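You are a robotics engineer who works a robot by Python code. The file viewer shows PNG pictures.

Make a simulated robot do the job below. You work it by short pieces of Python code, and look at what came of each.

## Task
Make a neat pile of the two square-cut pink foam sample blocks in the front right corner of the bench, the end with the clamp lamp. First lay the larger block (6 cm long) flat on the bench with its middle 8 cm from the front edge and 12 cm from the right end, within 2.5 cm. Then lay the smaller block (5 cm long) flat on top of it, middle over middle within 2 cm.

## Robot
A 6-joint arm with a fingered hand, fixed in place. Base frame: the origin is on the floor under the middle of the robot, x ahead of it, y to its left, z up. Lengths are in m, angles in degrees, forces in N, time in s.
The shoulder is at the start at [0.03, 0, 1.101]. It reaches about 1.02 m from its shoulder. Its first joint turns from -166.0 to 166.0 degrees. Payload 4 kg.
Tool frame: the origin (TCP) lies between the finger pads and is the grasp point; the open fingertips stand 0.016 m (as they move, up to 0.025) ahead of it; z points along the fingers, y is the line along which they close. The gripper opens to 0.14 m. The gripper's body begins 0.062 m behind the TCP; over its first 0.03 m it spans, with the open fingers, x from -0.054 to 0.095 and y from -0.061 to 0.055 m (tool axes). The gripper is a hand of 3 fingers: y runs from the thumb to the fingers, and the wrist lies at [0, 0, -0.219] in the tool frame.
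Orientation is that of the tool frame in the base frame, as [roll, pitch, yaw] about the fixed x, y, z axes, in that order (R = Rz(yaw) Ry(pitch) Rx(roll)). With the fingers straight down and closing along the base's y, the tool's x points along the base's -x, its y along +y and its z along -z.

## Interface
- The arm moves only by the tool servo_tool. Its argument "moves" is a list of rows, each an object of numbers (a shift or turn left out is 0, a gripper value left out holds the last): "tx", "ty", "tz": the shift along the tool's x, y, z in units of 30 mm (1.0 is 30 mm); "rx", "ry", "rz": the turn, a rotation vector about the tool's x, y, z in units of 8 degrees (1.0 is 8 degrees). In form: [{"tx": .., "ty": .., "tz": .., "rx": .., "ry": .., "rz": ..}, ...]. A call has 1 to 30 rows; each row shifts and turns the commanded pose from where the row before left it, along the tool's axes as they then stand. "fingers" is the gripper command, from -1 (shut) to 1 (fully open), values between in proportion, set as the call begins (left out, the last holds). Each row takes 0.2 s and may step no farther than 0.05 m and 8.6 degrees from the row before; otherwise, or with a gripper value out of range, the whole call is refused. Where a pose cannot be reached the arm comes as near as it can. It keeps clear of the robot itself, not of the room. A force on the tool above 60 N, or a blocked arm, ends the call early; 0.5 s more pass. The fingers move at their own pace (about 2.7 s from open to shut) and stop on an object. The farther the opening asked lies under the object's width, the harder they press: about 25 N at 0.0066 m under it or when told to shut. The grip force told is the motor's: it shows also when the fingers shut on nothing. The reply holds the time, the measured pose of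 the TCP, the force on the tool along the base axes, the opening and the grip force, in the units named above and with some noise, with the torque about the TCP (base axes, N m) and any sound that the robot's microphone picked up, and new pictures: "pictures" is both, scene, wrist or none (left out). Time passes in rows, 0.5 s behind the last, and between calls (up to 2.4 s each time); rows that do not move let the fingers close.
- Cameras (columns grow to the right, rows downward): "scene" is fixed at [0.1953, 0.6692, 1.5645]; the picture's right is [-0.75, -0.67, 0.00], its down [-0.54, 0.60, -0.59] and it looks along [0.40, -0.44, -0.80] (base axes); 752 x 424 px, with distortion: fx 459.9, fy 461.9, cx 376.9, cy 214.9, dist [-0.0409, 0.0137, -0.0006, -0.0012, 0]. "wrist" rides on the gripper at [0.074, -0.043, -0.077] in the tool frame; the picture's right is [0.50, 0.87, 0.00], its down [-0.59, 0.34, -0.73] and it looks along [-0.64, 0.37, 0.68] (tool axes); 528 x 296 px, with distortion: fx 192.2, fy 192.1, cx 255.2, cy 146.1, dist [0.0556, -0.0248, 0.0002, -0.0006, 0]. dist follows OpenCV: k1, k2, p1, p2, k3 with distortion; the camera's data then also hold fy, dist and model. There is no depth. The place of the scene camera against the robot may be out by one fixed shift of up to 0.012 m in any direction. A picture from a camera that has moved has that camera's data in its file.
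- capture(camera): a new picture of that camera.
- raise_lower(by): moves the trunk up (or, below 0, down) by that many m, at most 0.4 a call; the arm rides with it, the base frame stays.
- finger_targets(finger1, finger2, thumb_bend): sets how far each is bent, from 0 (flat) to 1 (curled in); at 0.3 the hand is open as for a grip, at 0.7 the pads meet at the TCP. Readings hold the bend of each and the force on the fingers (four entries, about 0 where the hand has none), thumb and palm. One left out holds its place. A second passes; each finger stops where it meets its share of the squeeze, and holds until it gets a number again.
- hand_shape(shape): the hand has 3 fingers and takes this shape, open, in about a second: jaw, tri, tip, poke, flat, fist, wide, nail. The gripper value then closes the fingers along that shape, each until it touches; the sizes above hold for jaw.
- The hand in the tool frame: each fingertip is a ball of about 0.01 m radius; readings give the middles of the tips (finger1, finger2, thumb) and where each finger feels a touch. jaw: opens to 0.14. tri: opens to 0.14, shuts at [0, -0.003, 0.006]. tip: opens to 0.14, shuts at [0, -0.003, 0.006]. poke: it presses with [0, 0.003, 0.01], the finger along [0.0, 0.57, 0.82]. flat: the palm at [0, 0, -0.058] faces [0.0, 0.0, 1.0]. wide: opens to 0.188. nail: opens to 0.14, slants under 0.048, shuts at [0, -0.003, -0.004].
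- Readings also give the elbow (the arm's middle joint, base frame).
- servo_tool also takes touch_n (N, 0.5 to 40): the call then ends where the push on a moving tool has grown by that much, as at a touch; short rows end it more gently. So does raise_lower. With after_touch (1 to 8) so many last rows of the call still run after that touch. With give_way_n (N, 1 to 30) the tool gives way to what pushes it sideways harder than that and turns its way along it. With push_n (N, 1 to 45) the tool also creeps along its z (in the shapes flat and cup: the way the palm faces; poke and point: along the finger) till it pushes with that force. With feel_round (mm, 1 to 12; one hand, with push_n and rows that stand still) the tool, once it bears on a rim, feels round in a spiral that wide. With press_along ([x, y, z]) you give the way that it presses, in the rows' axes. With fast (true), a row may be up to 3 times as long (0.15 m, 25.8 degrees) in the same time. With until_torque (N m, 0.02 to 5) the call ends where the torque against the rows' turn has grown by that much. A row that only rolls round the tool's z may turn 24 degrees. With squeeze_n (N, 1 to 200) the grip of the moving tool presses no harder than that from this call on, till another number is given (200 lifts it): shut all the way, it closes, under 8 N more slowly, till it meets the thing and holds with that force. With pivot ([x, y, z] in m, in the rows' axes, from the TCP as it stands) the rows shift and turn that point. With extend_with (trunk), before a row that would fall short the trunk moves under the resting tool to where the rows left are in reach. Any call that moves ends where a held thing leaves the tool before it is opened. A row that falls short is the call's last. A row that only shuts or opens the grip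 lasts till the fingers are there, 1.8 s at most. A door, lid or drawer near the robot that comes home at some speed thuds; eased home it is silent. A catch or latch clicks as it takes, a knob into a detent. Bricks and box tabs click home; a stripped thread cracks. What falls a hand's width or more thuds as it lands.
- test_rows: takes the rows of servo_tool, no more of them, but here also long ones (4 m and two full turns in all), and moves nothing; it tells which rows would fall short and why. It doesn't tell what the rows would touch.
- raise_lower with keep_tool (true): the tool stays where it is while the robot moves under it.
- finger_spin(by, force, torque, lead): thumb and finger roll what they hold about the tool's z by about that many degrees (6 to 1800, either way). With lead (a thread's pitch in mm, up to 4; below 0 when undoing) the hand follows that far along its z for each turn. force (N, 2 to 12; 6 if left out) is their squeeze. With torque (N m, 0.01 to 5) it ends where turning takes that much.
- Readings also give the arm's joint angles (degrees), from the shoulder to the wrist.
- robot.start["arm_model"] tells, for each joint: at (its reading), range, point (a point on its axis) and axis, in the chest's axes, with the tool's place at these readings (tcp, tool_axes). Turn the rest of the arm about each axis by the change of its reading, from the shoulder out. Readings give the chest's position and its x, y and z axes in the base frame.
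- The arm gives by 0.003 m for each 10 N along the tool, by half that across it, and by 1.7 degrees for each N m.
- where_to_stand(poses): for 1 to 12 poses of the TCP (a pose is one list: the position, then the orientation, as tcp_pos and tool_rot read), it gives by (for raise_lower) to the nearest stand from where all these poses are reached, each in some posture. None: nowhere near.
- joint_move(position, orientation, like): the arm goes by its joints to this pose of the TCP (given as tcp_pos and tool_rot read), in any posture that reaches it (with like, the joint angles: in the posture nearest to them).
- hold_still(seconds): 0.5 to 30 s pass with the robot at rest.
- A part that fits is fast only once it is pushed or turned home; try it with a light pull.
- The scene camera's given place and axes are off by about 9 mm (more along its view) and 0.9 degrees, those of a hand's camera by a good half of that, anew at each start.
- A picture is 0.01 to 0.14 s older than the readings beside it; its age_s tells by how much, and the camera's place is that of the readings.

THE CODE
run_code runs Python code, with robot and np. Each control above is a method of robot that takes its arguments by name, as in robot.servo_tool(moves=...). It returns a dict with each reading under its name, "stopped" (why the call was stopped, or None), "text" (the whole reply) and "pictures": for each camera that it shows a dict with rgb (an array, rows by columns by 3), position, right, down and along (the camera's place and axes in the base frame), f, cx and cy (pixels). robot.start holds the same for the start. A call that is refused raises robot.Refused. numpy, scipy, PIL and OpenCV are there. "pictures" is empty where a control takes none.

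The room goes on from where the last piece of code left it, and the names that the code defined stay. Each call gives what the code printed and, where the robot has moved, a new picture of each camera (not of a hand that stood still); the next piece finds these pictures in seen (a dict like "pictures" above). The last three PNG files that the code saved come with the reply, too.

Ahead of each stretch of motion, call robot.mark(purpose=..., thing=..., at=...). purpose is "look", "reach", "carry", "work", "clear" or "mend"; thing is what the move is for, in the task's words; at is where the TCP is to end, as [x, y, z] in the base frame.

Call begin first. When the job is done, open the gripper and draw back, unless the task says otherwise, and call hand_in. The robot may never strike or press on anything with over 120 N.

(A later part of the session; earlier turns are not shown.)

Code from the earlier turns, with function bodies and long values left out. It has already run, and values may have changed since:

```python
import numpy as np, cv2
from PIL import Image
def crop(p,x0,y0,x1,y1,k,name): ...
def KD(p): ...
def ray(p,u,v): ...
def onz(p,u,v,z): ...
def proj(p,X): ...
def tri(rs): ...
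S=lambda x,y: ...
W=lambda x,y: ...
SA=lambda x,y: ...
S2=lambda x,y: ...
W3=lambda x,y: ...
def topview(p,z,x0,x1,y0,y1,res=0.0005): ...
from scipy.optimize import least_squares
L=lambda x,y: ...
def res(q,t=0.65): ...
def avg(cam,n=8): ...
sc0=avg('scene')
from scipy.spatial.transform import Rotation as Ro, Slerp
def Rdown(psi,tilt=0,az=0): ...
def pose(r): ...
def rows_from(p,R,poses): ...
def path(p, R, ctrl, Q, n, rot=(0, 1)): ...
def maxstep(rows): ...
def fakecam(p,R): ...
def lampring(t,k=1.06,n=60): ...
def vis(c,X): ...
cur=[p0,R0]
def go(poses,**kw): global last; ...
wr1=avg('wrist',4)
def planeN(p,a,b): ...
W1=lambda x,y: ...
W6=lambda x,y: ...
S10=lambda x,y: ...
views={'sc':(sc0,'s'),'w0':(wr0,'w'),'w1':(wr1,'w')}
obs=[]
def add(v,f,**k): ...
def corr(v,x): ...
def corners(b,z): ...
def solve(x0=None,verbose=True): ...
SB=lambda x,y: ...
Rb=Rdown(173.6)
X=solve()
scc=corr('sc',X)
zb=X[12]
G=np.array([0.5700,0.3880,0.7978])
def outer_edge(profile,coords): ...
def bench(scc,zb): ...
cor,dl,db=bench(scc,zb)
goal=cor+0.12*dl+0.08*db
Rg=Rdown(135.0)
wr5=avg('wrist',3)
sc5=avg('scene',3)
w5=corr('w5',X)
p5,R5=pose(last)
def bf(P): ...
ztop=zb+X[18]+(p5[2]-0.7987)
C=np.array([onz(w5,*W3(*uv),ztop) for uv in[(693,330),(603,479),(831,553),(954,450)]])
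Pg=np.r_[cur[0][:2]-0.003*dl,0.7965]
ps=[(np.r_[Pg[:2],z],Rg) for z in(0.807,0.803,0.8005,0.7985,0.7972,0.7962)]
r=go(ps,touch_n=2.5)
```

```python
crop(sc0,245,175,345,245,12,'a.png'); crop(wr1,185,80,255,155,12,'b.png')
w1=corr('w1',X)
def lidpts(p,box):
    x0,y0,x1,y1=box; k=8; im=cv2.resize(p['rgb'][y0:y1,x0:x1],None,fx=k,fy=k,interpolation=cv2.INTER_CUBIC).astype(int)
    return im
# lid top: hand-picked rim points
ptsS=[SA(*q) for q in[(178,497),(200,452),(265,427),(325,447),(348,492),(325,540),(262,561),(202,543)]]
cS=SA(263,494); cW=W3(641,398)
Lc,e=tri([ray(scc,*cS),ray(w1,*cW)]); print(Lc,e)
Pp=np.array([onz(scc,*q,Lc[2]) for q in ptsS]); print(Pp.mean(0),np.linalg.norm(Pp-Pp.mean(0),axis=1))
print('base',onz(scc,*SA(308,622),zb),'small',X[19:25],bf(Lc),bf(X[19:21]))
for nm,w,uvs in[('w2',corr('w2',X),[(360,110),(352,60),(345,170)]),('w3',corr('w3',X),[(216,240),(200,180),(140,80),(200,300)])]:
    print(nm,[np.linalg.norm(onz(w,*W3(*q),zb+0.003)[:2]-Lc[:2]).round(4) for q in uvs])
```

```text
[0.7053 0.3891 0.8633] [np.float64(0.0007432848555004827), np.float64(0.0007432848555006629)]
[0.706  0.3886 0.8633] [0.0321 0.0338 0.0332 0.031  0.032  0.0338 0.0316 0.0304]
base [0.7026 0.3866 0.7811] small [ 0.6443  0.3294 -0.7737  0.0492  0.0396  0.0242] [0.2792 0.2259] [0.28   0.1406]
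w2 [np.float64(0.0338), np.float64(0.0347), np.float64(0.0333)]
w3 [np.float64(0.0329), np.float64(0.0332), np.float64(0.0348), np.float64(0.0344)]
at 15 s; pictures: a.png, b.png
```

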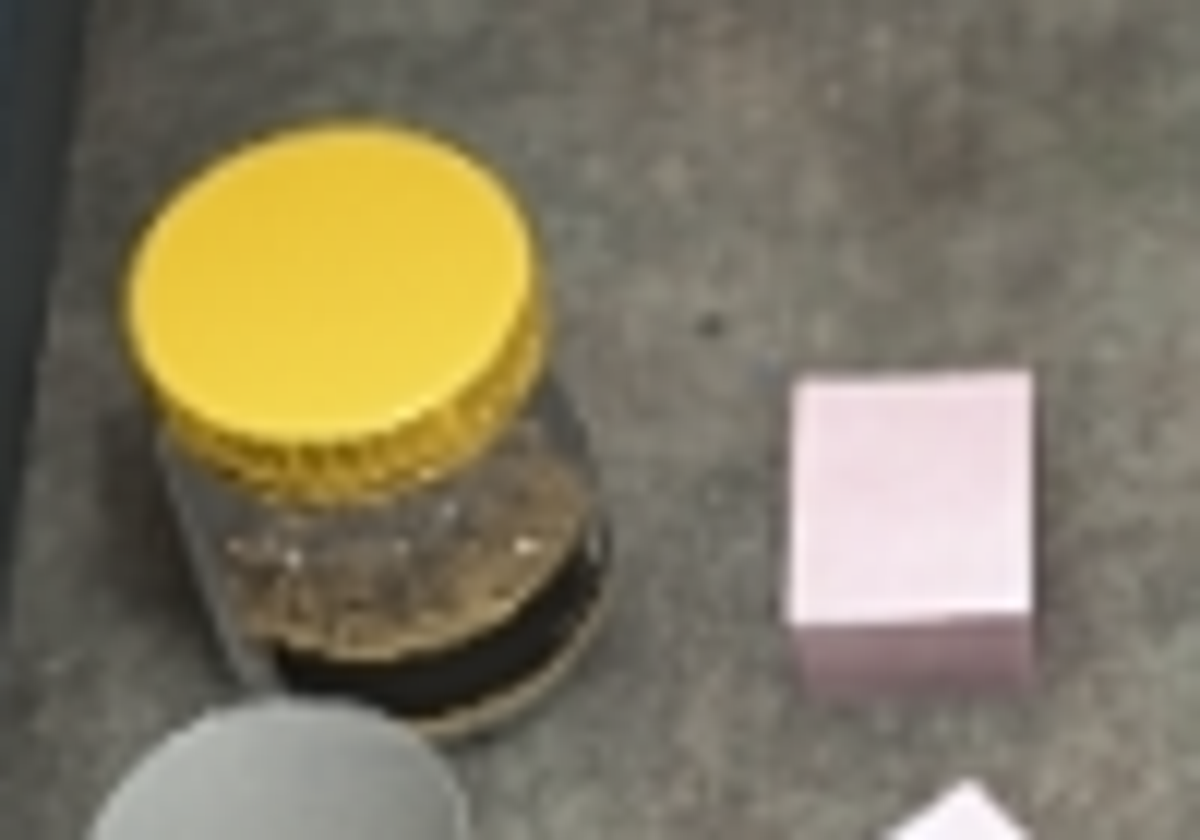

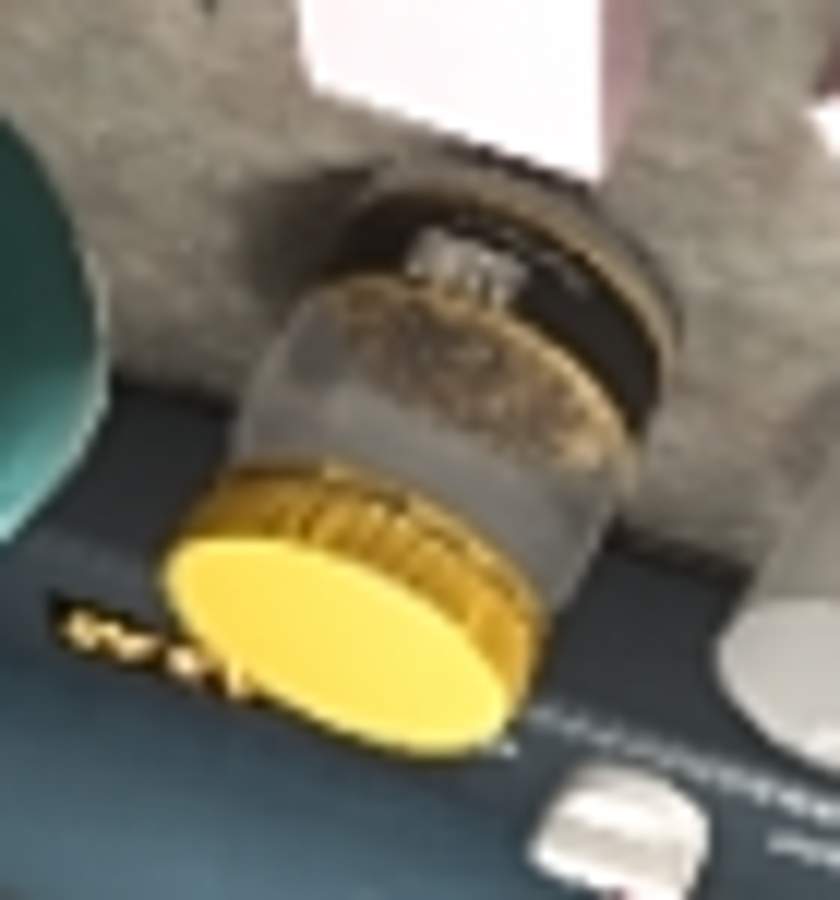

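```python
Pbig=cur[0].copy(); Rbig=cur[1].copy()
robot.mark(purpose='clear',thing='larger pink foam block',at=(Pbig+[0,0,0.035]).tolist())
r=go([(Pbig,Rbig),(Pbig+[0,0,0.0005],Rbig)],fingers=0.2)
assert r['gripper_width']>0.072, r['gripper_width']
wr6=avg('wrist',3); sc6=avg('scene',3); pose6=pose(last)
Rs=Rdown(45.6)
Ps=np.r_[0.6450,0.3293,0.7995]-Rs@np.array([0,0.007,0])
robot.mark(purpose='reach',thing='smaller pink foam block',at=Ps.tolist())
def B(a,b,z): return np.r_[cor+a*dl+b*db,z]
ps=[(Pbig+[0,0,0.008],Rg),(Pbig+[0,0,0.022],Rg)]
ps+=path(ps[-1][0],Rg,[Pbig+[0,0,0.065],B(0.2,0.085,0.85),B(0.275,0.105,0.86),np.r_[Ps[:2],0.836]],Rs,17,rot=(0.06,0.94))
# clearance of the fingers from the jar and the placed block along the way
def clear(ps):
    out=[]
    for p,R in ps:
        dj=1;dbk=1
        for a in(30,150,270):
            e=R@np.array([np.cos(np.radians(a)),np.sin(np.radians(a)),0])
            for rr,zz in((0.052,0.005),(0.062,0.0),(0.067,-0.026),(0.05,-0.055)):
                c=p+rr*e+zz*R[:,2]
                dj=min(dj,np.hypot(max(np.linalg.norm(c[:2]-Lc[:2])-0.034,0),max(c[2]-0.864,0))-0.015)
        out.append(round(dj,3))
    return out
print(clear(ps+[(Ps,Rs)])); print(np.array([np.r_[bf(p),p[2]] for p,_ in ps]))
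assert min(clear(ps))>0.012
r=go(ps)
wr7=avg('wrist',4); sc7=avg('scene',4)
Image.fromarray(cv2.resize(wr7['rgb'],None,fx=3,fy=3,interpolation=cv2.INTER_CUBIC)).save('a.png')
crop(sc7,240,80,460,280,5,'b.png')
```

```text
stopped None
time 16.5
tcp_pos [0.7205, 0.1675, 0.7981]
tool_rot [179.8, -0.2, -135.0]
wrist_force [-0.2, -0.3, 1.4]
gripper_width 0.084
grasp_force 0.1
bend [0.46, 0.46, 0.45]
finger forces [1.5, 0.0, 0.0, 0.1, 0.1, 0.1]
fingertips [[0.045, 0.0257, 0.0064], [-0.0454, 0.0261, 0.0048], [0.0, -0.0512, 0.0052]]
joint angles [-13.7, 70.6, 0.0, 127.5, 0.1, 90.1, -121.3]
elbow [0.3616, 0.0791, 1.2229]
['touch', "joints allow a turn about the tool's z of"] cmd [0.7203 0.1674 0.7983]
[np.float64(0.111), np.float64(0.111), np.float64(0.111), np.float64(0.108), np.float64(0.105), np.float64(0.1), np.float64(0.094), np.float64(0.088), np.float64(0.082), np.float64(0.077), np.float64(0.071), np.float64(0.066), np.float64(0.06), np.float64(0.055), np.float64(0.05), np.float64(0.045), np.float64(0.039), np.float64(0.035), np.float64(0.03), np.float64(0.03)]
[[0.1117 0.0799 0.8058]
 [0.1117 0.0799 0.8198]
 [0.1124 0.08   0.8257]
 [0.1158 0.0802 0.833 ]
 [0.1232 0.0808 0.8397]
 [0.1336 0.0818 0.8446]
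 [0.146  0.0833 0.8481]
 [0.1597 0.0851 0.8504]
 [0.1741 0.0873 0.8519]
 [0.189  0.09   0.8527]
 [0.204  0.0932 0.853 ]
 [0.2187 0.0969 0.8529]
 [0.2328 0.1011 0.8523]
 [0.2459 0.1059 0.8511]
 [0.2575 0.1113 0.8494]
 [0.2672 0.1172 0.8468]
 [0.2741 0.1235 0.8434]
 [0.278  0.1294 0.8395]
 [0.2794 0.134  0.836 ]]
stopped None
time 20.8
tcp_pos [0.6384, 0.3257, 0.8351]
tool_rot [179.9, 0.4, 135.9]
wrist_force [0.0, -0.2, 0.4]
gripper_width 0.0841
grasp_force 0.0
bend [0.46, 0.46, 0.45]
finger forces [0.0, 0.1, 0.0, 0.0, 0.1, 0.0]
fingertips [[0.045, 0.0257, 0.0064], [-0.0454, 0.0261, 0.0048], [0.0, -0.0512, 0.0052]]
joint angles [-28.2, 63.4, 0.0, 128.5, -0.3, 89.7, -17.7]
elbow [0.3182, 0.1548, 1.2637]
["joints allow a turn about the tool's z of"] cmd [0.6401 0.3243 0.836 ]
at 21 s; pictures: scene, wrist, a.png, b.png
```

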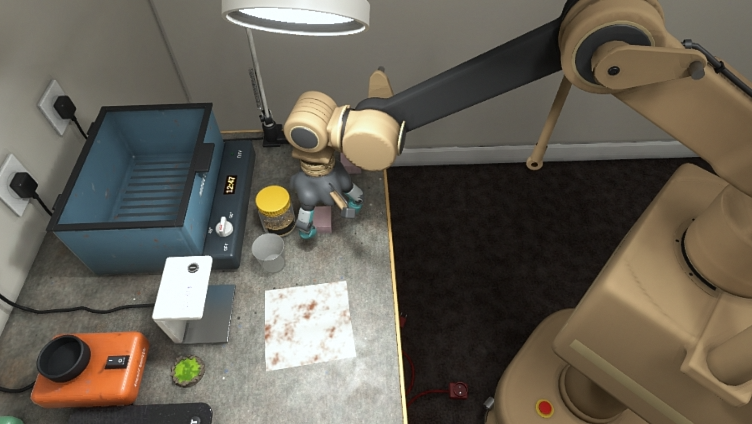

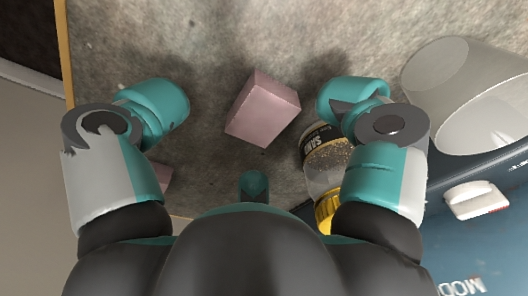

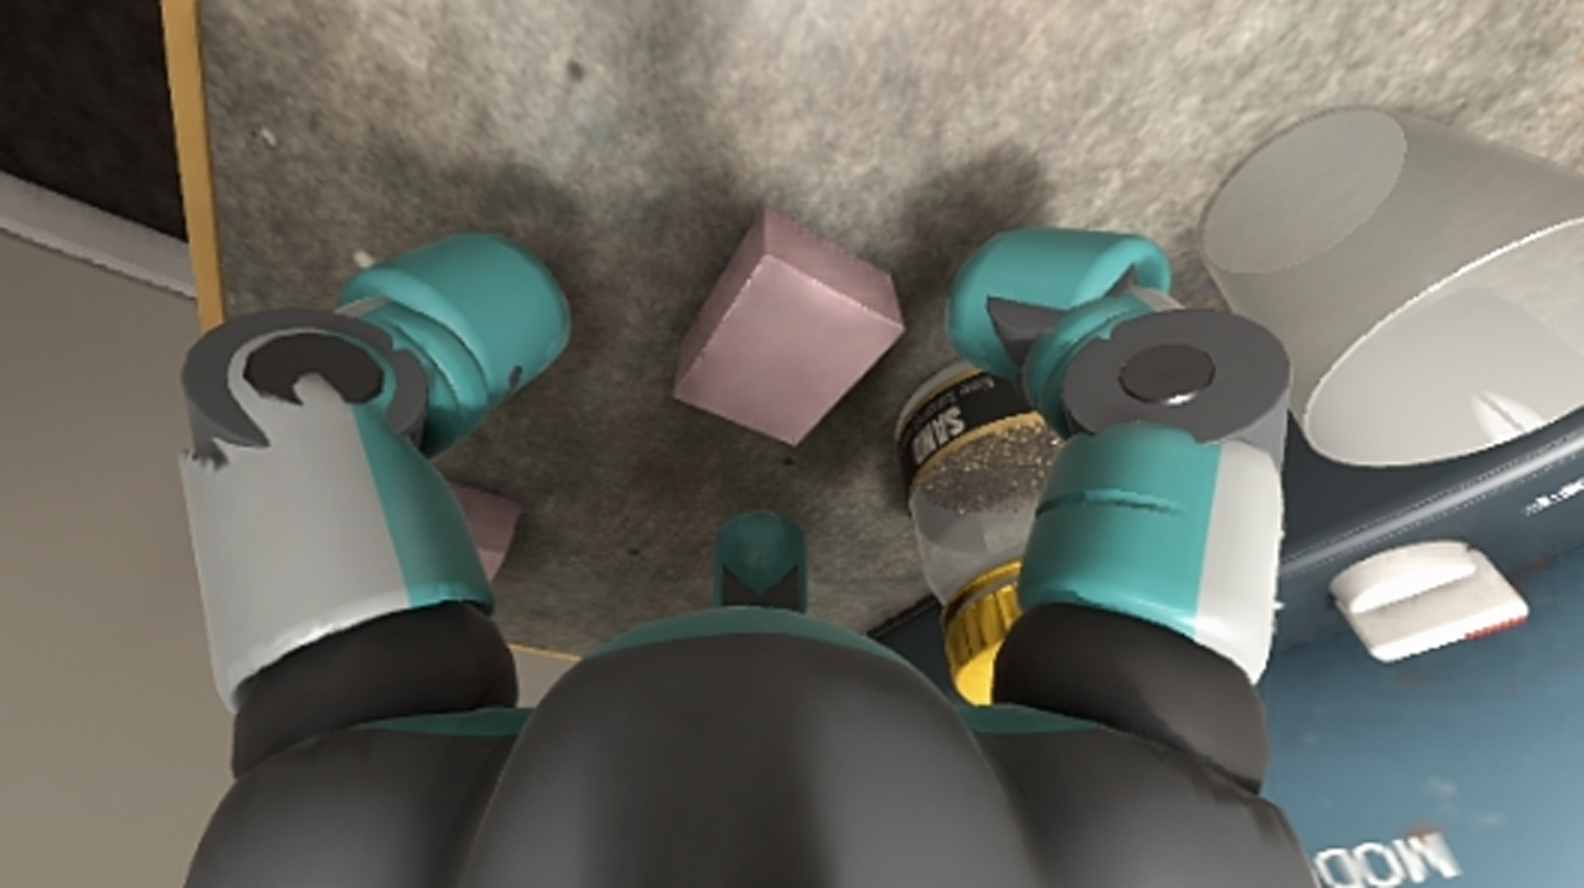

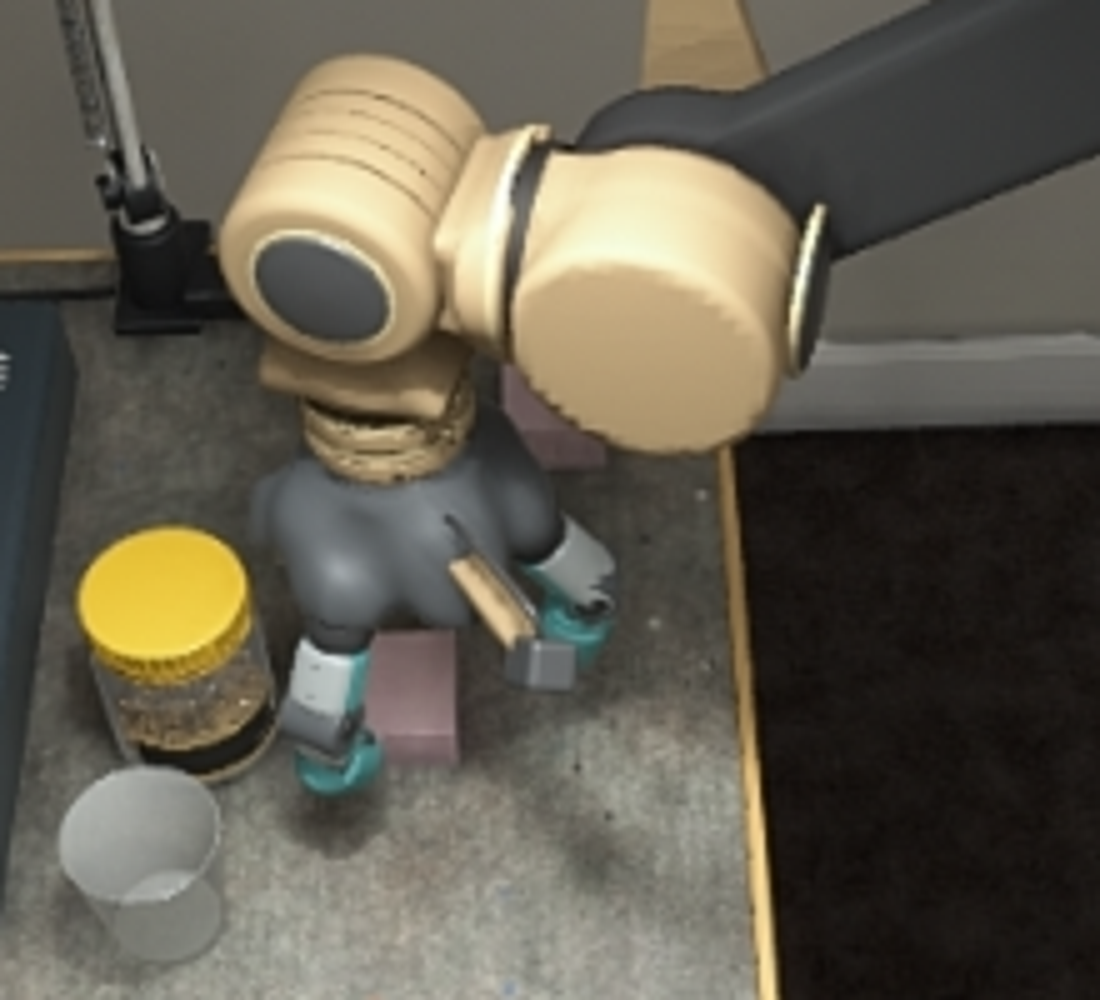

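```python
views['w7']=(wr7,'w')
add('w7',W3,s3=(765,255),s4=(904,328),s1=(796,445),s2=(674,396),s3b=(767,206),s4b=(889,274),k_d2=(788,461),k_d4=(634,552),k_w1=(362,259))
add('w5',W3,k_w1=(1198,413),k_d2=(857,604))
inhand=[(693,330),(603,479),(831,553),(954,450),(702,256)]
def solve2():
    ks=sorted({n for _,n,_ in obs if n.startswith('k_')}); vs=[v for v in views if v!='sc']
    n0=25+2*len(ks); x0=np.r_[X[:n0],np.zeros(6*len(vs)),[0,0.004,np.pi/2,-0.006]]
    def cam(v,x):
        q=corr(v,x)
        if v=='sc':return q
        e=x[n0+6*vs.index(v):][:6]; Q=Ro.from_rotvec(e[3:]).as_matrix(); q['position']=q['position']+e[:3]
        for k in('right','down','along'):q[k]=Q@q[k]
        return q
    def f(x):
        z=x[12];P={}
        for names,b in((('bA','bB','bC','bD'),x[13:19]),(('s2','s1','s4','s3'),x[19:25])):
            for n,c in zip(names,corners(b,z)): P[n]=c;P[n+'b']=np.array([c[0],c[1],z])
        for i,k in enumerate(ks):P[k]=np.r_[x[25+2*i:27+2*i],z]
        C={v:cam(v,x) for v in views}
        r=np.concatenate([(proj(C[v],P[n])[0]-o)/0.4 for v,n,o in obs])
        # held block in the tool frame
        hx,hy,ha,hz=x[-4:]; u=np.array([np.cos(ha),np.sin(ha),0]);w=np.array([np.sin(ha),-np.cos(ha),0]);c=np.array([hx,hy,hz])
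        Hs=[c+u*x[16]/2*i+w*x[17]/2*j+[0,0,k*x[18]] for i,j,k in((-1,1,0),(-1,-1,0),(1,-1,0),(1,1,0),(-1,1,1))]
        ct=corr('w5',x); rh=np.concatenate([(proj(ct,p5+R5@h)[0]-W3(*o))/0.7 for h,o in zip(Hs,inhand)])
        pv=x[n0:-4].reshape(-1,6)
        return np.r_[r,rh,(hx+0.0005)/0.0007,(hy-x[16]/2+0.0264)/0.0007,(0.7982-hz-x[18]-z)/0.001,x[0:3]/[0.006,0.006,0.012],x[3:6]/np.radians(0.55),x[6:9]/[0.003,0.003,0.005],x[9:12]/np.radians(0.33),(pv[:,:3]/0.001).ravel(),(pv[:,3:]/np.radians(0.2)).ravel()]
    r=least_squares(f,x0,x_scale=0.001,loss='soft_l1',f_scale=2); x=r.x; sd=np.sqrt(np.diag(np.linalg.inv(r.jac.T@r.jac)))
    print('scene',x[:3],np.degrees(x[3:6]),'wrist',x[6:9],np.degrees(x[9:12])); print('z',x[12],sd[12]); print('big',x[13:19],np.degrees(x[15])); print('small',x[19:25],np.degrees(x[21]),sd[19:21]); print('held',x[-4:])
    e=r.fun[:2*len(obs)].reshape(-1,2)*0.4; print('rms',np.sqrt((e**2).mean()),[(obs[i][0],obs[i][1],e[i].round(1)) for i in range(len(obs)) if np.abs(e[i]).max()>0.9],r.fun[2*len(obs):2*len(obs)+13].round(1))
    return x
X2=solve2()
p7,R7=pose(last); w7=corr('w7',X2)
C=np.array([onz(w7,*W3(*uv),X2[12]+X2[24]) for uv in[(765,255),(904,328),(796,445),(674,396)]]); print(C.mean(0),'in tool',(C-p7)@R7,R7.T@(C.mean(0)-p7))
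```

```text
scene [-0.0021  0.0004  0.0225] [-0.3049  0.3389 -0.1641] wrist [ 0.0005  0.0001 -0.0078] [-0.1977  0.2086  0.2747]
z 0.778442471314055 0.002707666456525103
big [ 0.5724  0.3875 -0.114   0.0594  0.0446  0.0234] -6.528869199822599
small [ 0.6473  0.3289 -0.7822  0.0495  0.0394  0.0239] -44.81701206114238 [0.0008 0.0007]
held [-0.0005  0.0042  1.5817 -0.0044]
rms 0.2664341534831748 [] [-0.6  0.4 -0.2 -1.1 -0.6 -1.   1.   0.3 -0.2  0.3  0.   1.3  0.8]
[0.6463 0.3289 0.8024] in tool [[ 0.0215 -0.0118  0.0326]
 [ 0.0215  0.0275  0.0326]
 [-0.0282  0.0276  0.033 ]
 [-0.0277 -0.0122  0.0329]] [-0.0032  0.0078  0.0328]
at 21 s; pictures: none, as the robot has not moved
```

```python
X=X2; scc=corr('sc',X); zb=X[12]
Rs=Rdown(45.3)
Ps=np.r_[0.6470,0.3288,0.8000]-Rs@np.array([0,0.007,0])
robot.mark(purpose='reach',thing='smaller pink foam block',at=Ps.tolist())
r=go([(np.r_[Ps[:2],z],Rs) for z in(0.829,0.820,0.811,0.804,0.801,0.800)],touch_n=3)
assert not r['stopped'] and max(r['finger forces'])<1.0
r=go([(Ps,Rs)]*9,fingers=-1,squeeze_n=6)
print(r.get('touch'))
wr8=avg('wrist',3); sc8=avg('scene',3)
Image.fromarray(cv2.resize(wr8['rgb'],None,fx=3,fy=3,interpolation=cv2.INTER_CUBIC)).save('a.png')
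crop(sc8,240,80,460,280,5,'b.png')
```

```text
stopped None
time 22.9
tcp_pos [0.6405, 0.3238, 0.7988]
tool_rot [179.8, 0.4, 135.4]
wrist_force [-0.1, -0.7, 0.2]
gripper_width 0.0841
grasp_force 0.0
bend [0.46, 0.46, 0.45]
finger forces [0.1, 0.0, 0.0, 0.0, 0.1, 0.0]
fingertips [[0.045, 0.0257, 0.0064], [-0.0454, 0.0261, 0.0048], [0.0, -0.0512, 0.0052]]
joint angles [-28.0, 67.7, 0.0, 131.0, -0.3, 89.7, -17.4]
elbow [0.3282, 0.1589, 1.2402]
["joints allow a turn about the tool's z of"] cmd [0.6421 0.3238 0.8   ]
stopped None
time 27.4
tcp_pos [0.6405, 0.3238, 0.7988]
tool_rot [179.8, 0.4, 135.4]
wrist_force [0.5, -0.6, -0.3]
gripper_width 0.0386
grasp_force 6.1
bend [0.54, 0.54, 0.64]
finger forces [5.2, 5.1, 0.0, 0.0, 1.2, 0.0]
fingertips [[0.0328, 0.0184, 0.0048], [-0.0317, 0.0196, 0.0049], [-0.0004, -0.0186, 0.0042]]
joint angles [-28.0, 67.7, 0.0, 131.0, -0.3, 89.7, -17.4]
elbow [0.3282, 0.1589, 1.2402]
['mean force', 'touch', "joints allow a turn about the tool's z of"] cmd [0.6421 0.3238 0.8   ]
[[0.0246, 0.0189, 0.0051], [-0.0248, 0.0195, 0.0051], [0.0002, -0.0083, 0.005]]
at 27 s; pictures: scene, wrist, a.png, b.png
```

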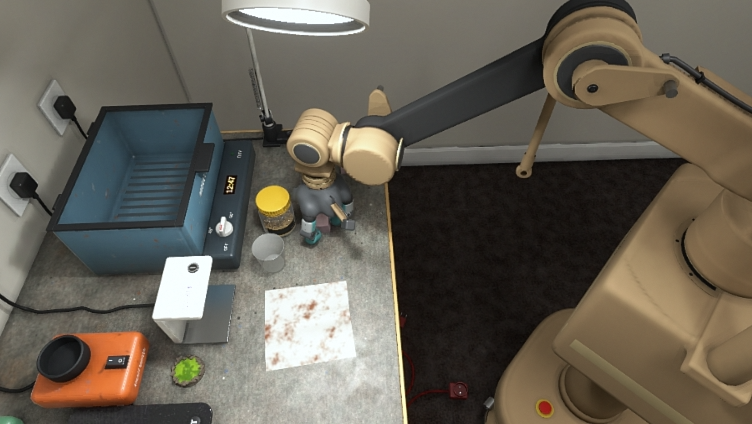

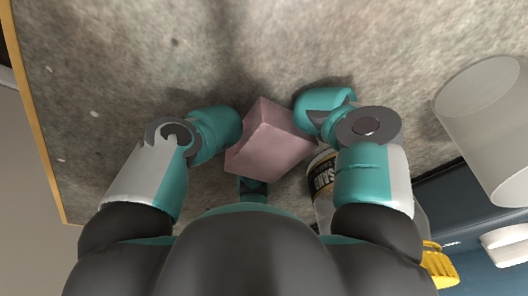

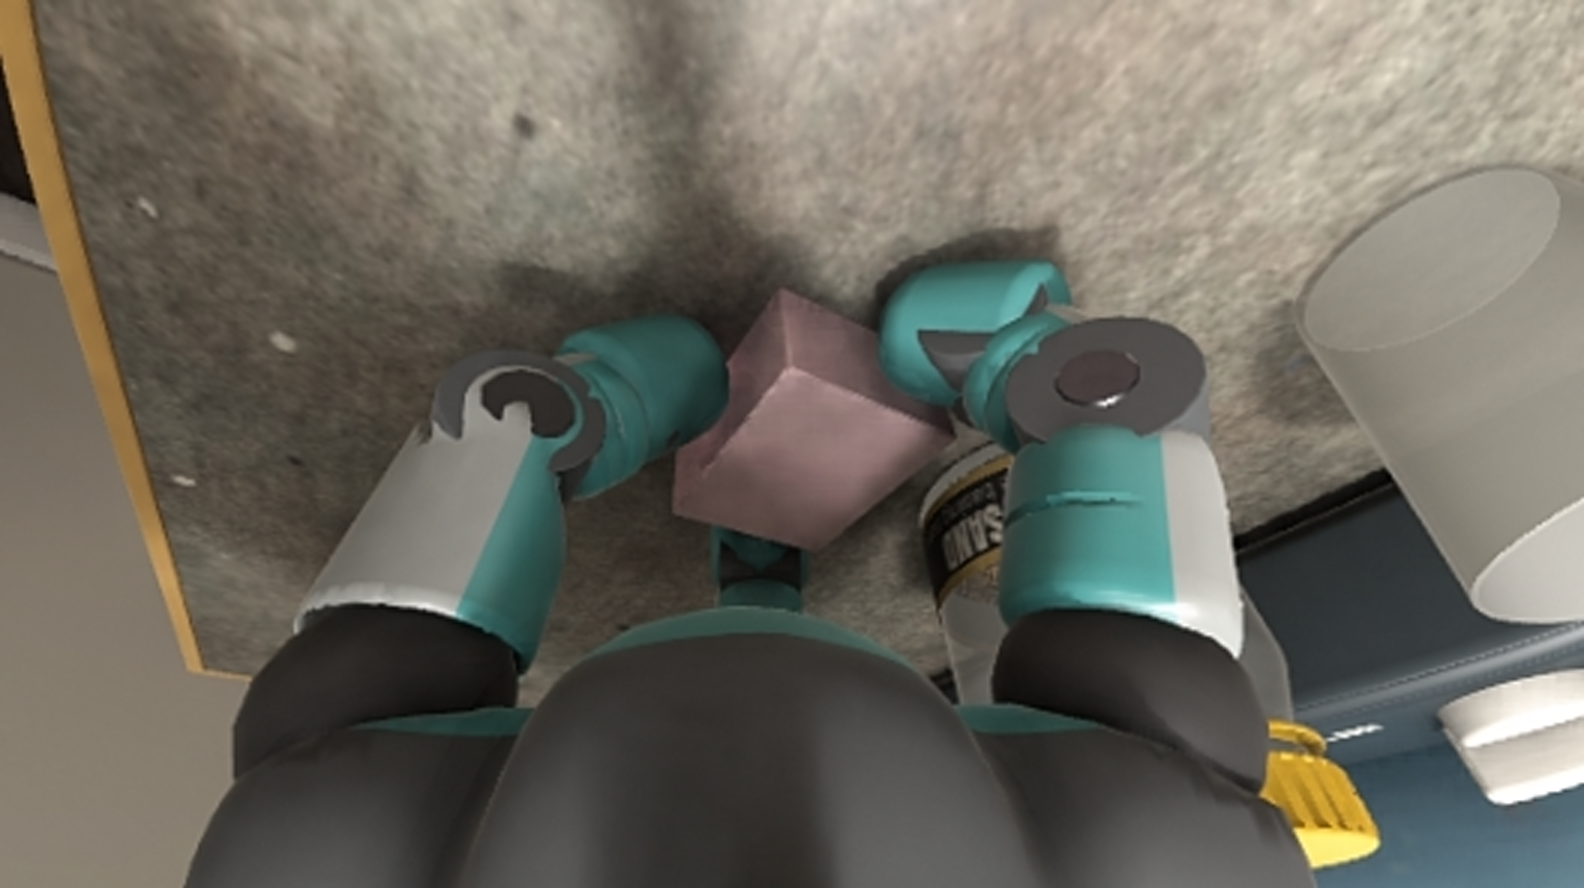

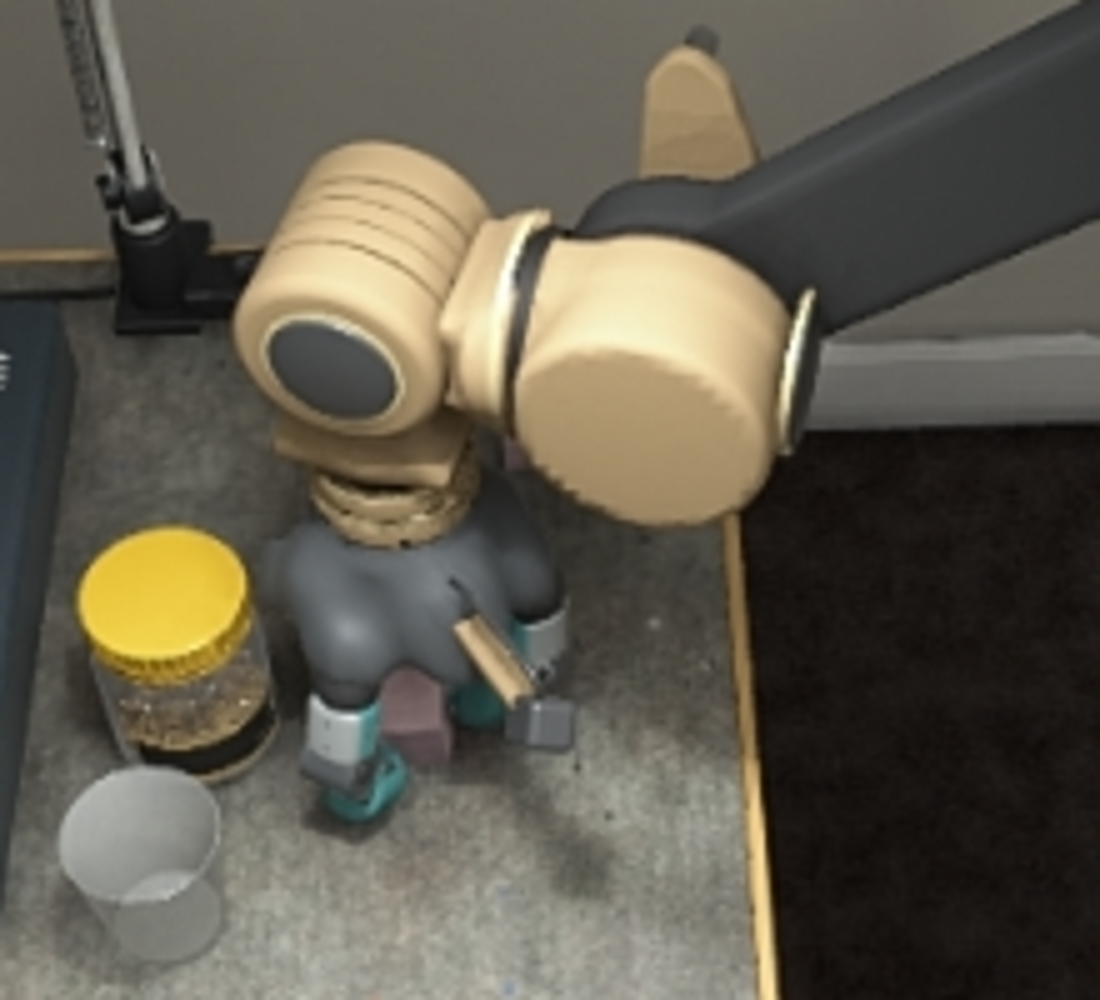

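```python
views['w8']=(wr8,'w'); w8=corr('w8',X); p8,R8=pose(last)
def fitblock(w,uvs,idx,dims,x0,free_tilt=True):
    Lx,Wy,H=dims
    def pts(x):
        R=Ro.from_euler('z',x[3]).as_matrix()@Ro.from_rotvec([x[4],x[5],0]).as_matrix()
        return np.array([x[:3]+R@np.array([i*Lx/2,j*Wy/2,-k*H]) for i,j,k in idx])
    r=least_squares(lambda x:np.r_[(proj(w,pts(x))-np.array(uvs)).ravel(),x[4:6]*(5 if free_tilt else 1000)],x0,x_scale=0.001); return r.x,np.abs(r.fun).max()
xs,e=fitblock(w8,[W3(*q) for q in[(789,368),(953,434),(815,551),(673,512),(783,288)]],[(-1,-1,0),(-1,1,0),(1,1,0),(1,-1,0),(-1,-1,1)],(0.0497,0.0397,0.024),[0.648,0.331,0.802,-0.78,0,0])
print(xs[:3],np.degrees(xs[3:]),e,'in tool',R8.T@(xs[:3]-p8))
Image.fromarray(cv2.resize(wr6['rgb'],None,fx=3,fy=3,interpolation=cv2.INTER_CUBIC)).save('a.png')
crop(sc6,310,120,400,190,12,'b.png')
```

```text
[0.6501 0.3306 0.8027] [-45.6403  -2.6981  -1.0811] 0.846301971027458 in tool [-0.002   0.0116 -0.0039]
at 27 s; pictures: a.png, b.png
```

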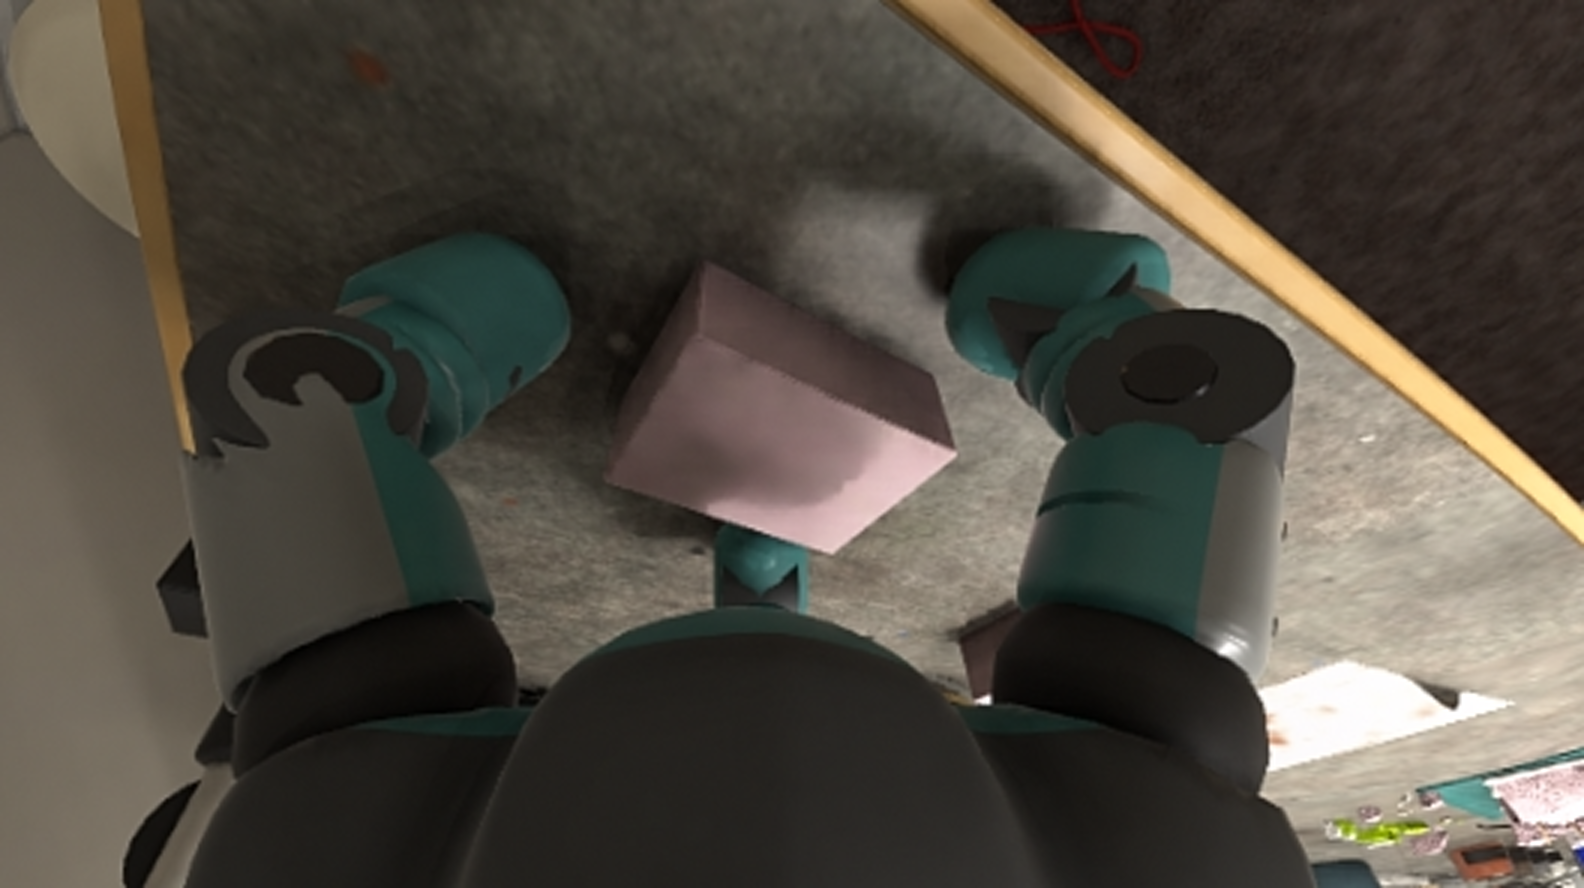

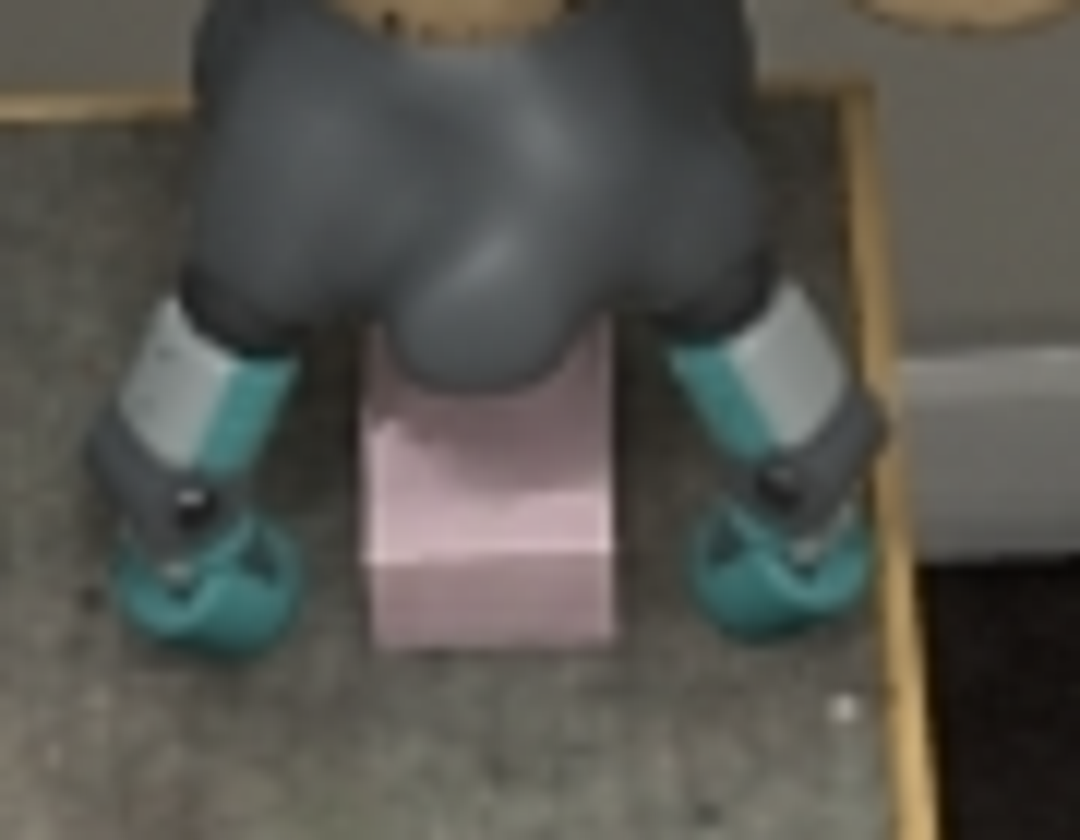

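```python
views['w6']=(wr6,'w'); w6=corr('w6',X)
xb,e=fitblock(w6,[W3(*q) for q in[(700,335),(608,480),(833,554),(957,453),(707,261),(934,374)]],[(1,-1,0),(1,1,0),(-1,1,0),(-1,-1,0),(1,-1,1),(-1,-1,1)],(0.0597,0.0447,0.0237),[0.7175,0.17,0.802,-0.78,0,0],False)
cor,dl,db=bench(scc,zb)
print(xb[:3],np.degrees(xb[3]),e,'bench frame',bf(xb),cor)
off=np.array([-0.001,0.0115,0])
Rp=Rdown(45.3+(np.degrees(xb[3])+45.2))
Pp=np.r_[xb[:2],0.8232]-Rp@off; print(Pp)
robot.mark(purpose='carry',thing='smaller pink foam block',at=Pp.tolist())
ps=[(Ps+np.r_[-0.001*db,0.006],Rs),(Ps+np.r_[-0.004*db,0.017],Rs)]
ps+=path(ps[-1][0],Rs,[Ps+np.r_[-0.02*db,0.06],B(0.21,0.08,0.86),np.r_[Pp[:2]+0.005*dl,0.865],np.r_[Pp[:2],0.837]],Rp,11)
print(clear(ps)); print(np.array([np.r_[bf(p),p[2]] for p,_ in ps]))
assert min(clear(ps))>0.015
r=go(ps); print(r.get('touch'))
wr9=avg('wrist',3); sc9=avg('scene',3)
Image.fromarray(cv2.resize(wr9['rgb'],None,fx=3,fy=3,interpolation=cv2.INTER_CUBIC)).save('a.png')
crop(sc9,310,120,400,190,12,'b.png')
```

```text
[0.7173 0.1728 0.8017] -45.74650248547192 1.037229896871466 bench frame [0.1194 0.0805] [0.7441 0.0312]
[0.7085 0.1654 0.8232]
[np.float64(0.03), np.float64(0.033), np.float64(0.035), np.float64(0.038), np.float64(0.04), np.float64(0.044), np.float64(0.052), np.float64(0.062), np.float64(0.074), np.float64(0.087), np.float64(0.099), np.float64(0.107), np.float64(0.111)]
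[[0.2797 0.1322 0.806 ]
 [0.2797 0.1292 0.817 ]
 [0.2784 0.1252 0.8259]
 [0.2718 0.1183 0.8368]
 [0.2585 0.1097 0.8459]
 [0.2405 0.1009 0.852 ]
 [0.2198 0.0928 0.8558]
 [0.1979 0.0856 0.8575]
 [0.1762 0.0796 0.8575]
 [0.1558 0.0749 0.8557]
 [0.1382 0.0715 0.8518]
 [0.1254 0.0695 0.8453]
 [0.1204 0.069  0.837 ]]
stopped None
time 30.6
tcp_pos [0.7072, 0.1655, 0.8371]
tool_rot [179.8, 0.3, 135.0]
wrist_force [0.7, -0.3, -0.7]
gripper_width 0.0384
grasp_force 6.1
bend [0.54, 0.54, 0.64]
finger forces [5.2, 5.1, 0.0, 0.0, 0.1, 0.1]
fingertips [[0.0328, 0.0184, 0.0048], [-0.0317, 0.0196, 0.0049], [-0.0005, -0.0174, 0.003]]
joint angles [-13.8, 64.3, 0.0, 127.0, -0.1, 89.7, -31.1]
elbow [0.3505, 0.0776, 1.2576]
['touch', "joints allow a turn about the tool's z of"] cmd [0.7085 0.1654 0.837 ]
[[0.0258, 0.0195, 0.0046], [-0.025, 0.0193, 0.0056], None]
at 31 s; pictures: scene, wrist, a.png, b.png
```

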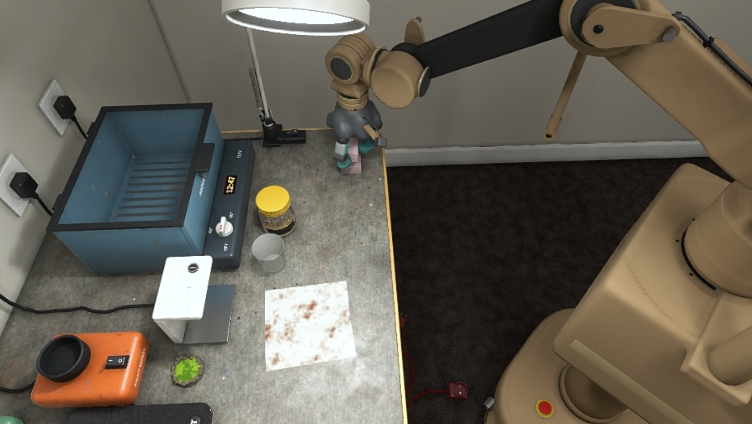

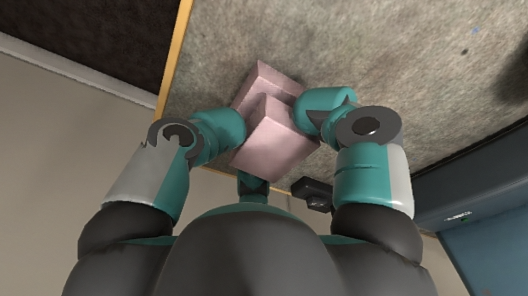

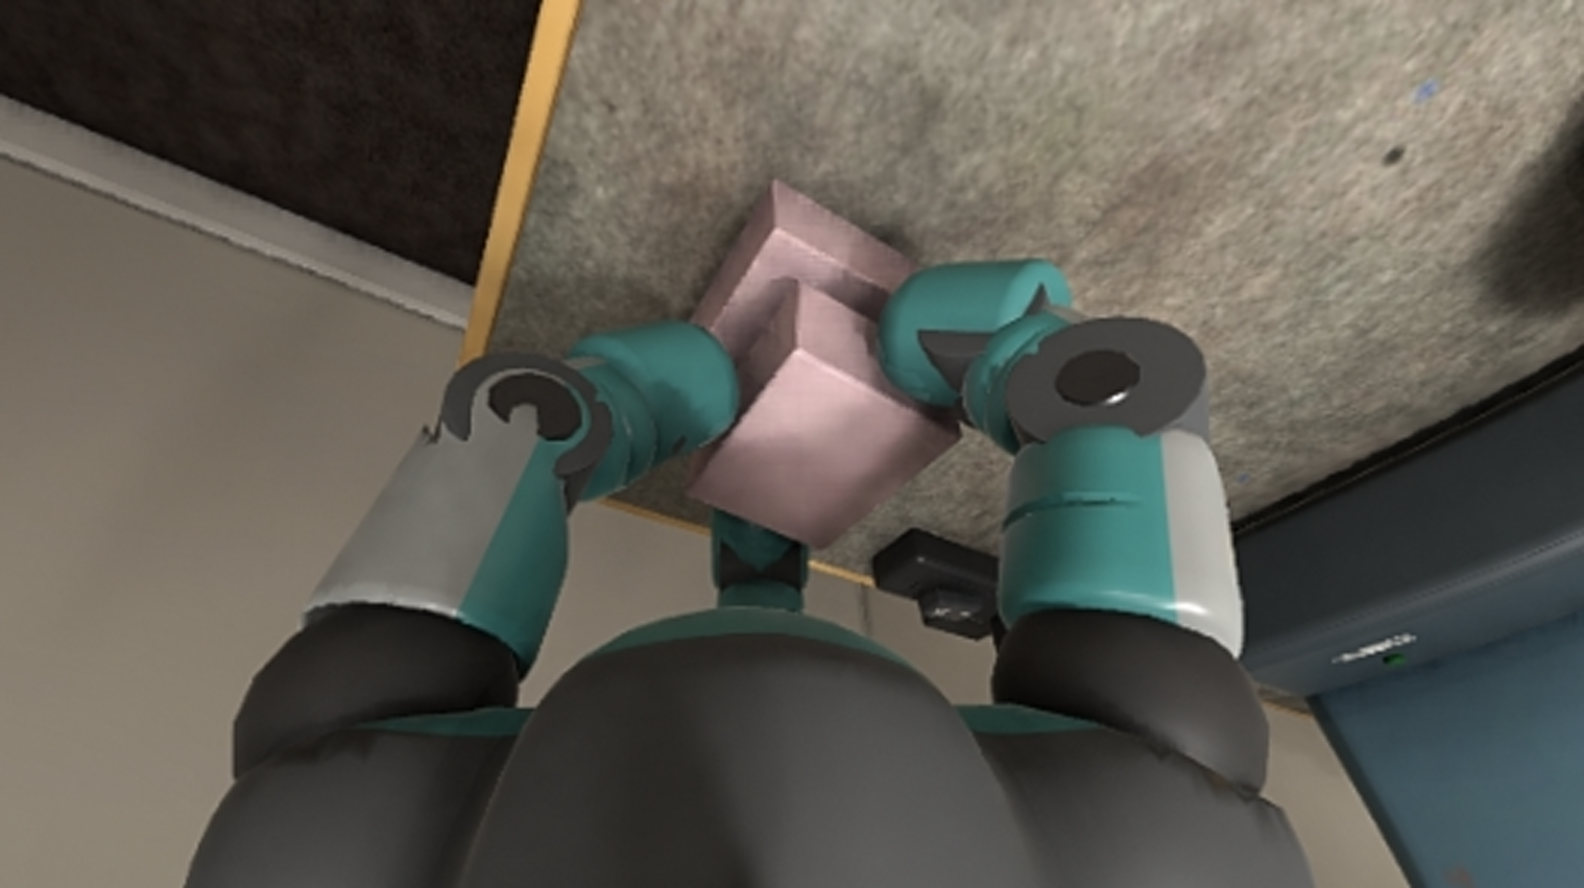

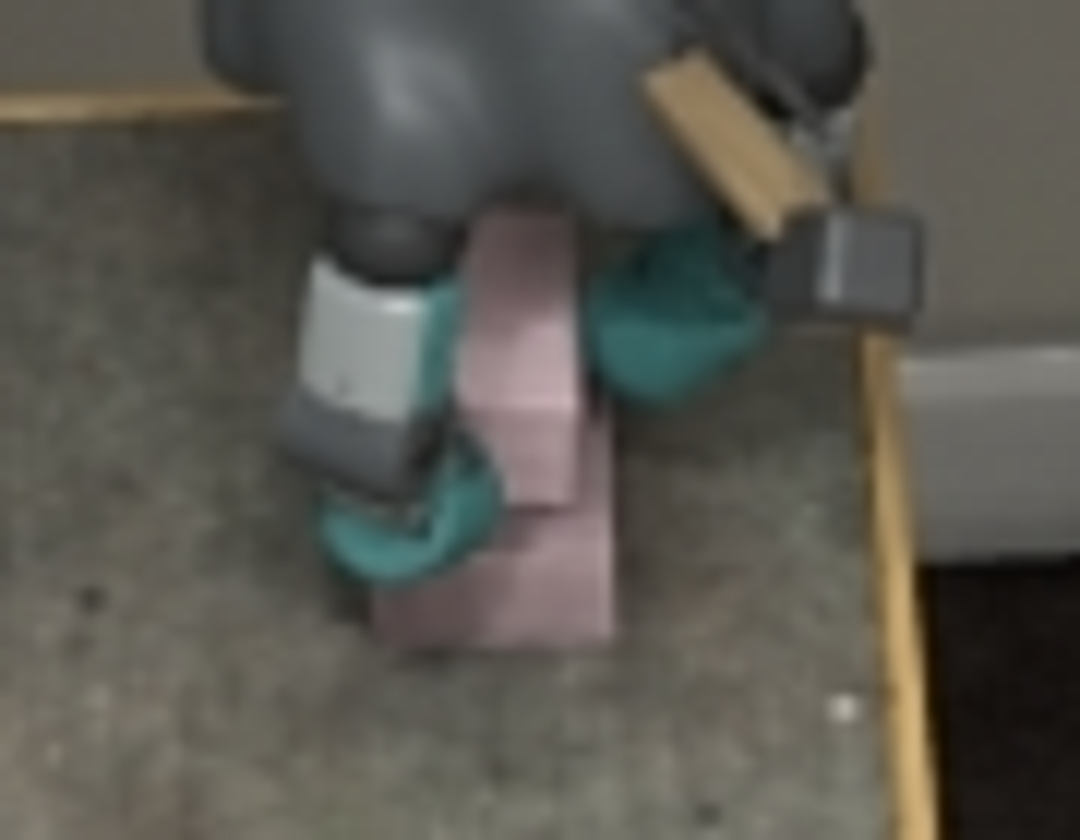

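```python
views['w9']=(wr9,'w'); w9=corr('w9',X); p9,R9=pose(last)
xs,e=fitblock(w9,[W3(*q) for q in[(799,349),(961,431),(818,550),(687,494),(799,279)]],[(-1,-1,0),(-1,1,0),(1,1,0),(1,-1,0),(-1,-1,1)],(0.0497,0.0397,0.024),[0.717,0.173,0.84,-0.78,0,0])
print(xs[:3],np.degrees(xs[3:]),e,'in tool',R9.T@(xs[:3]-p9),bf(xs))
Rk=Ro.from_euler('z',xs[3]).as_matrix()@Ro.from_rotvec([xs[4],xs[5],0]).as_matrix()
for i,j in((-1,-1),(-1,1),(1,1),(1,-1)):
    c=xs[:3]+Rk@np.array([i*0.025,j*0.02,-0.024]); print(bf(c),c[2])
print('big near corner top',bf(onz(w9,*W3(777,229),zb+0.0236)),'bottom',bf(onz(w9,*W3(776,179),zb)))
print('front edge',bf(onz(w9,*W3(541,3),zb)),bf(onz(w9,*W3(462,355),zb)))
```

```text
[0.7176 0.1746 0.8358] [-46.3063   3.3892  -1.6445] 1.204735545220899 in tool [-0.0009  0.0138  0.0013] [0.1206 0.082 ]
[0.1452 0.0639] 0.8099960080471772
[0.1445 0.1038] 0.8123603862080913
[0.0945 0.1029] 0.8137944610473459
[0.0952 0.063 ] 0.8114300828864318
big near corner top [0.1492 0.0563] bottom [0.1493 0.0565]
front edge [0.1549 0.0004] [0.0555 0.0015]
at 31 s; pictures: none, as the robot has not moved
```

```python
Pp=np.r_[cur[0][:2]-0.002*db,0.822]
robot.mark(purpose='carry',thing='smaller pink foam block',at=Pp.tolist())
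r=go([(np.r_[Pp[:2],z],Rp) for z in(0.832,0.828,0.8255,0.8238,0.8225,0.8213,0.8202)],touch_n=2.5); print(r.get('touch'))
wr10=avg('wrist',3); sc10=avg('scene',3)
Image.fromarray(cv2.resize(wr10['rgb'],None,fx=3,fy=3,interpolation=cv2.INTER_CUBIC)).save('a.png')
crop(sc10,310,120,400,190,12,'b.png')
```

```text
stopped stopped in row 5: the held thing left the tool; the commanded pose is now the measured one
time 32.1
tcp_pos [0.7062, 0.1651, 0.8254]
tool_rot [179.8, 0.3, 135.0]
wrist_force [-0.8, 0.1, 0.6]
gripper_width 0.0386
grasp_force 6.0
bend [0.54, 0.54, 0.64]
finger forces [6.1, 6.0, 0.1, 0.0, 0.0, 0.0]
fingertips [[0.0328, 0.0184, 0.0048], [-0.0317, 0.0196, 0.0049], [-0.0002, -0.0157, 0.0032]]
joint angles [-13.7, 65.3, 0.0, 128.2, -0.1, 89.7, -31.2]
elbow [0.3514, 0.0779, 1.2529]
['touch', "joints allow a turn about the tool's z of", 'stopped in row 5'] cmd [0.7062 0.1651 0.8254]
[[0.0249, 0.0188, 0.0053], [-0.025, 0.0185, 0.0041], None]
at 32 s; pictures: scene, wrist, a.png, b.png
```

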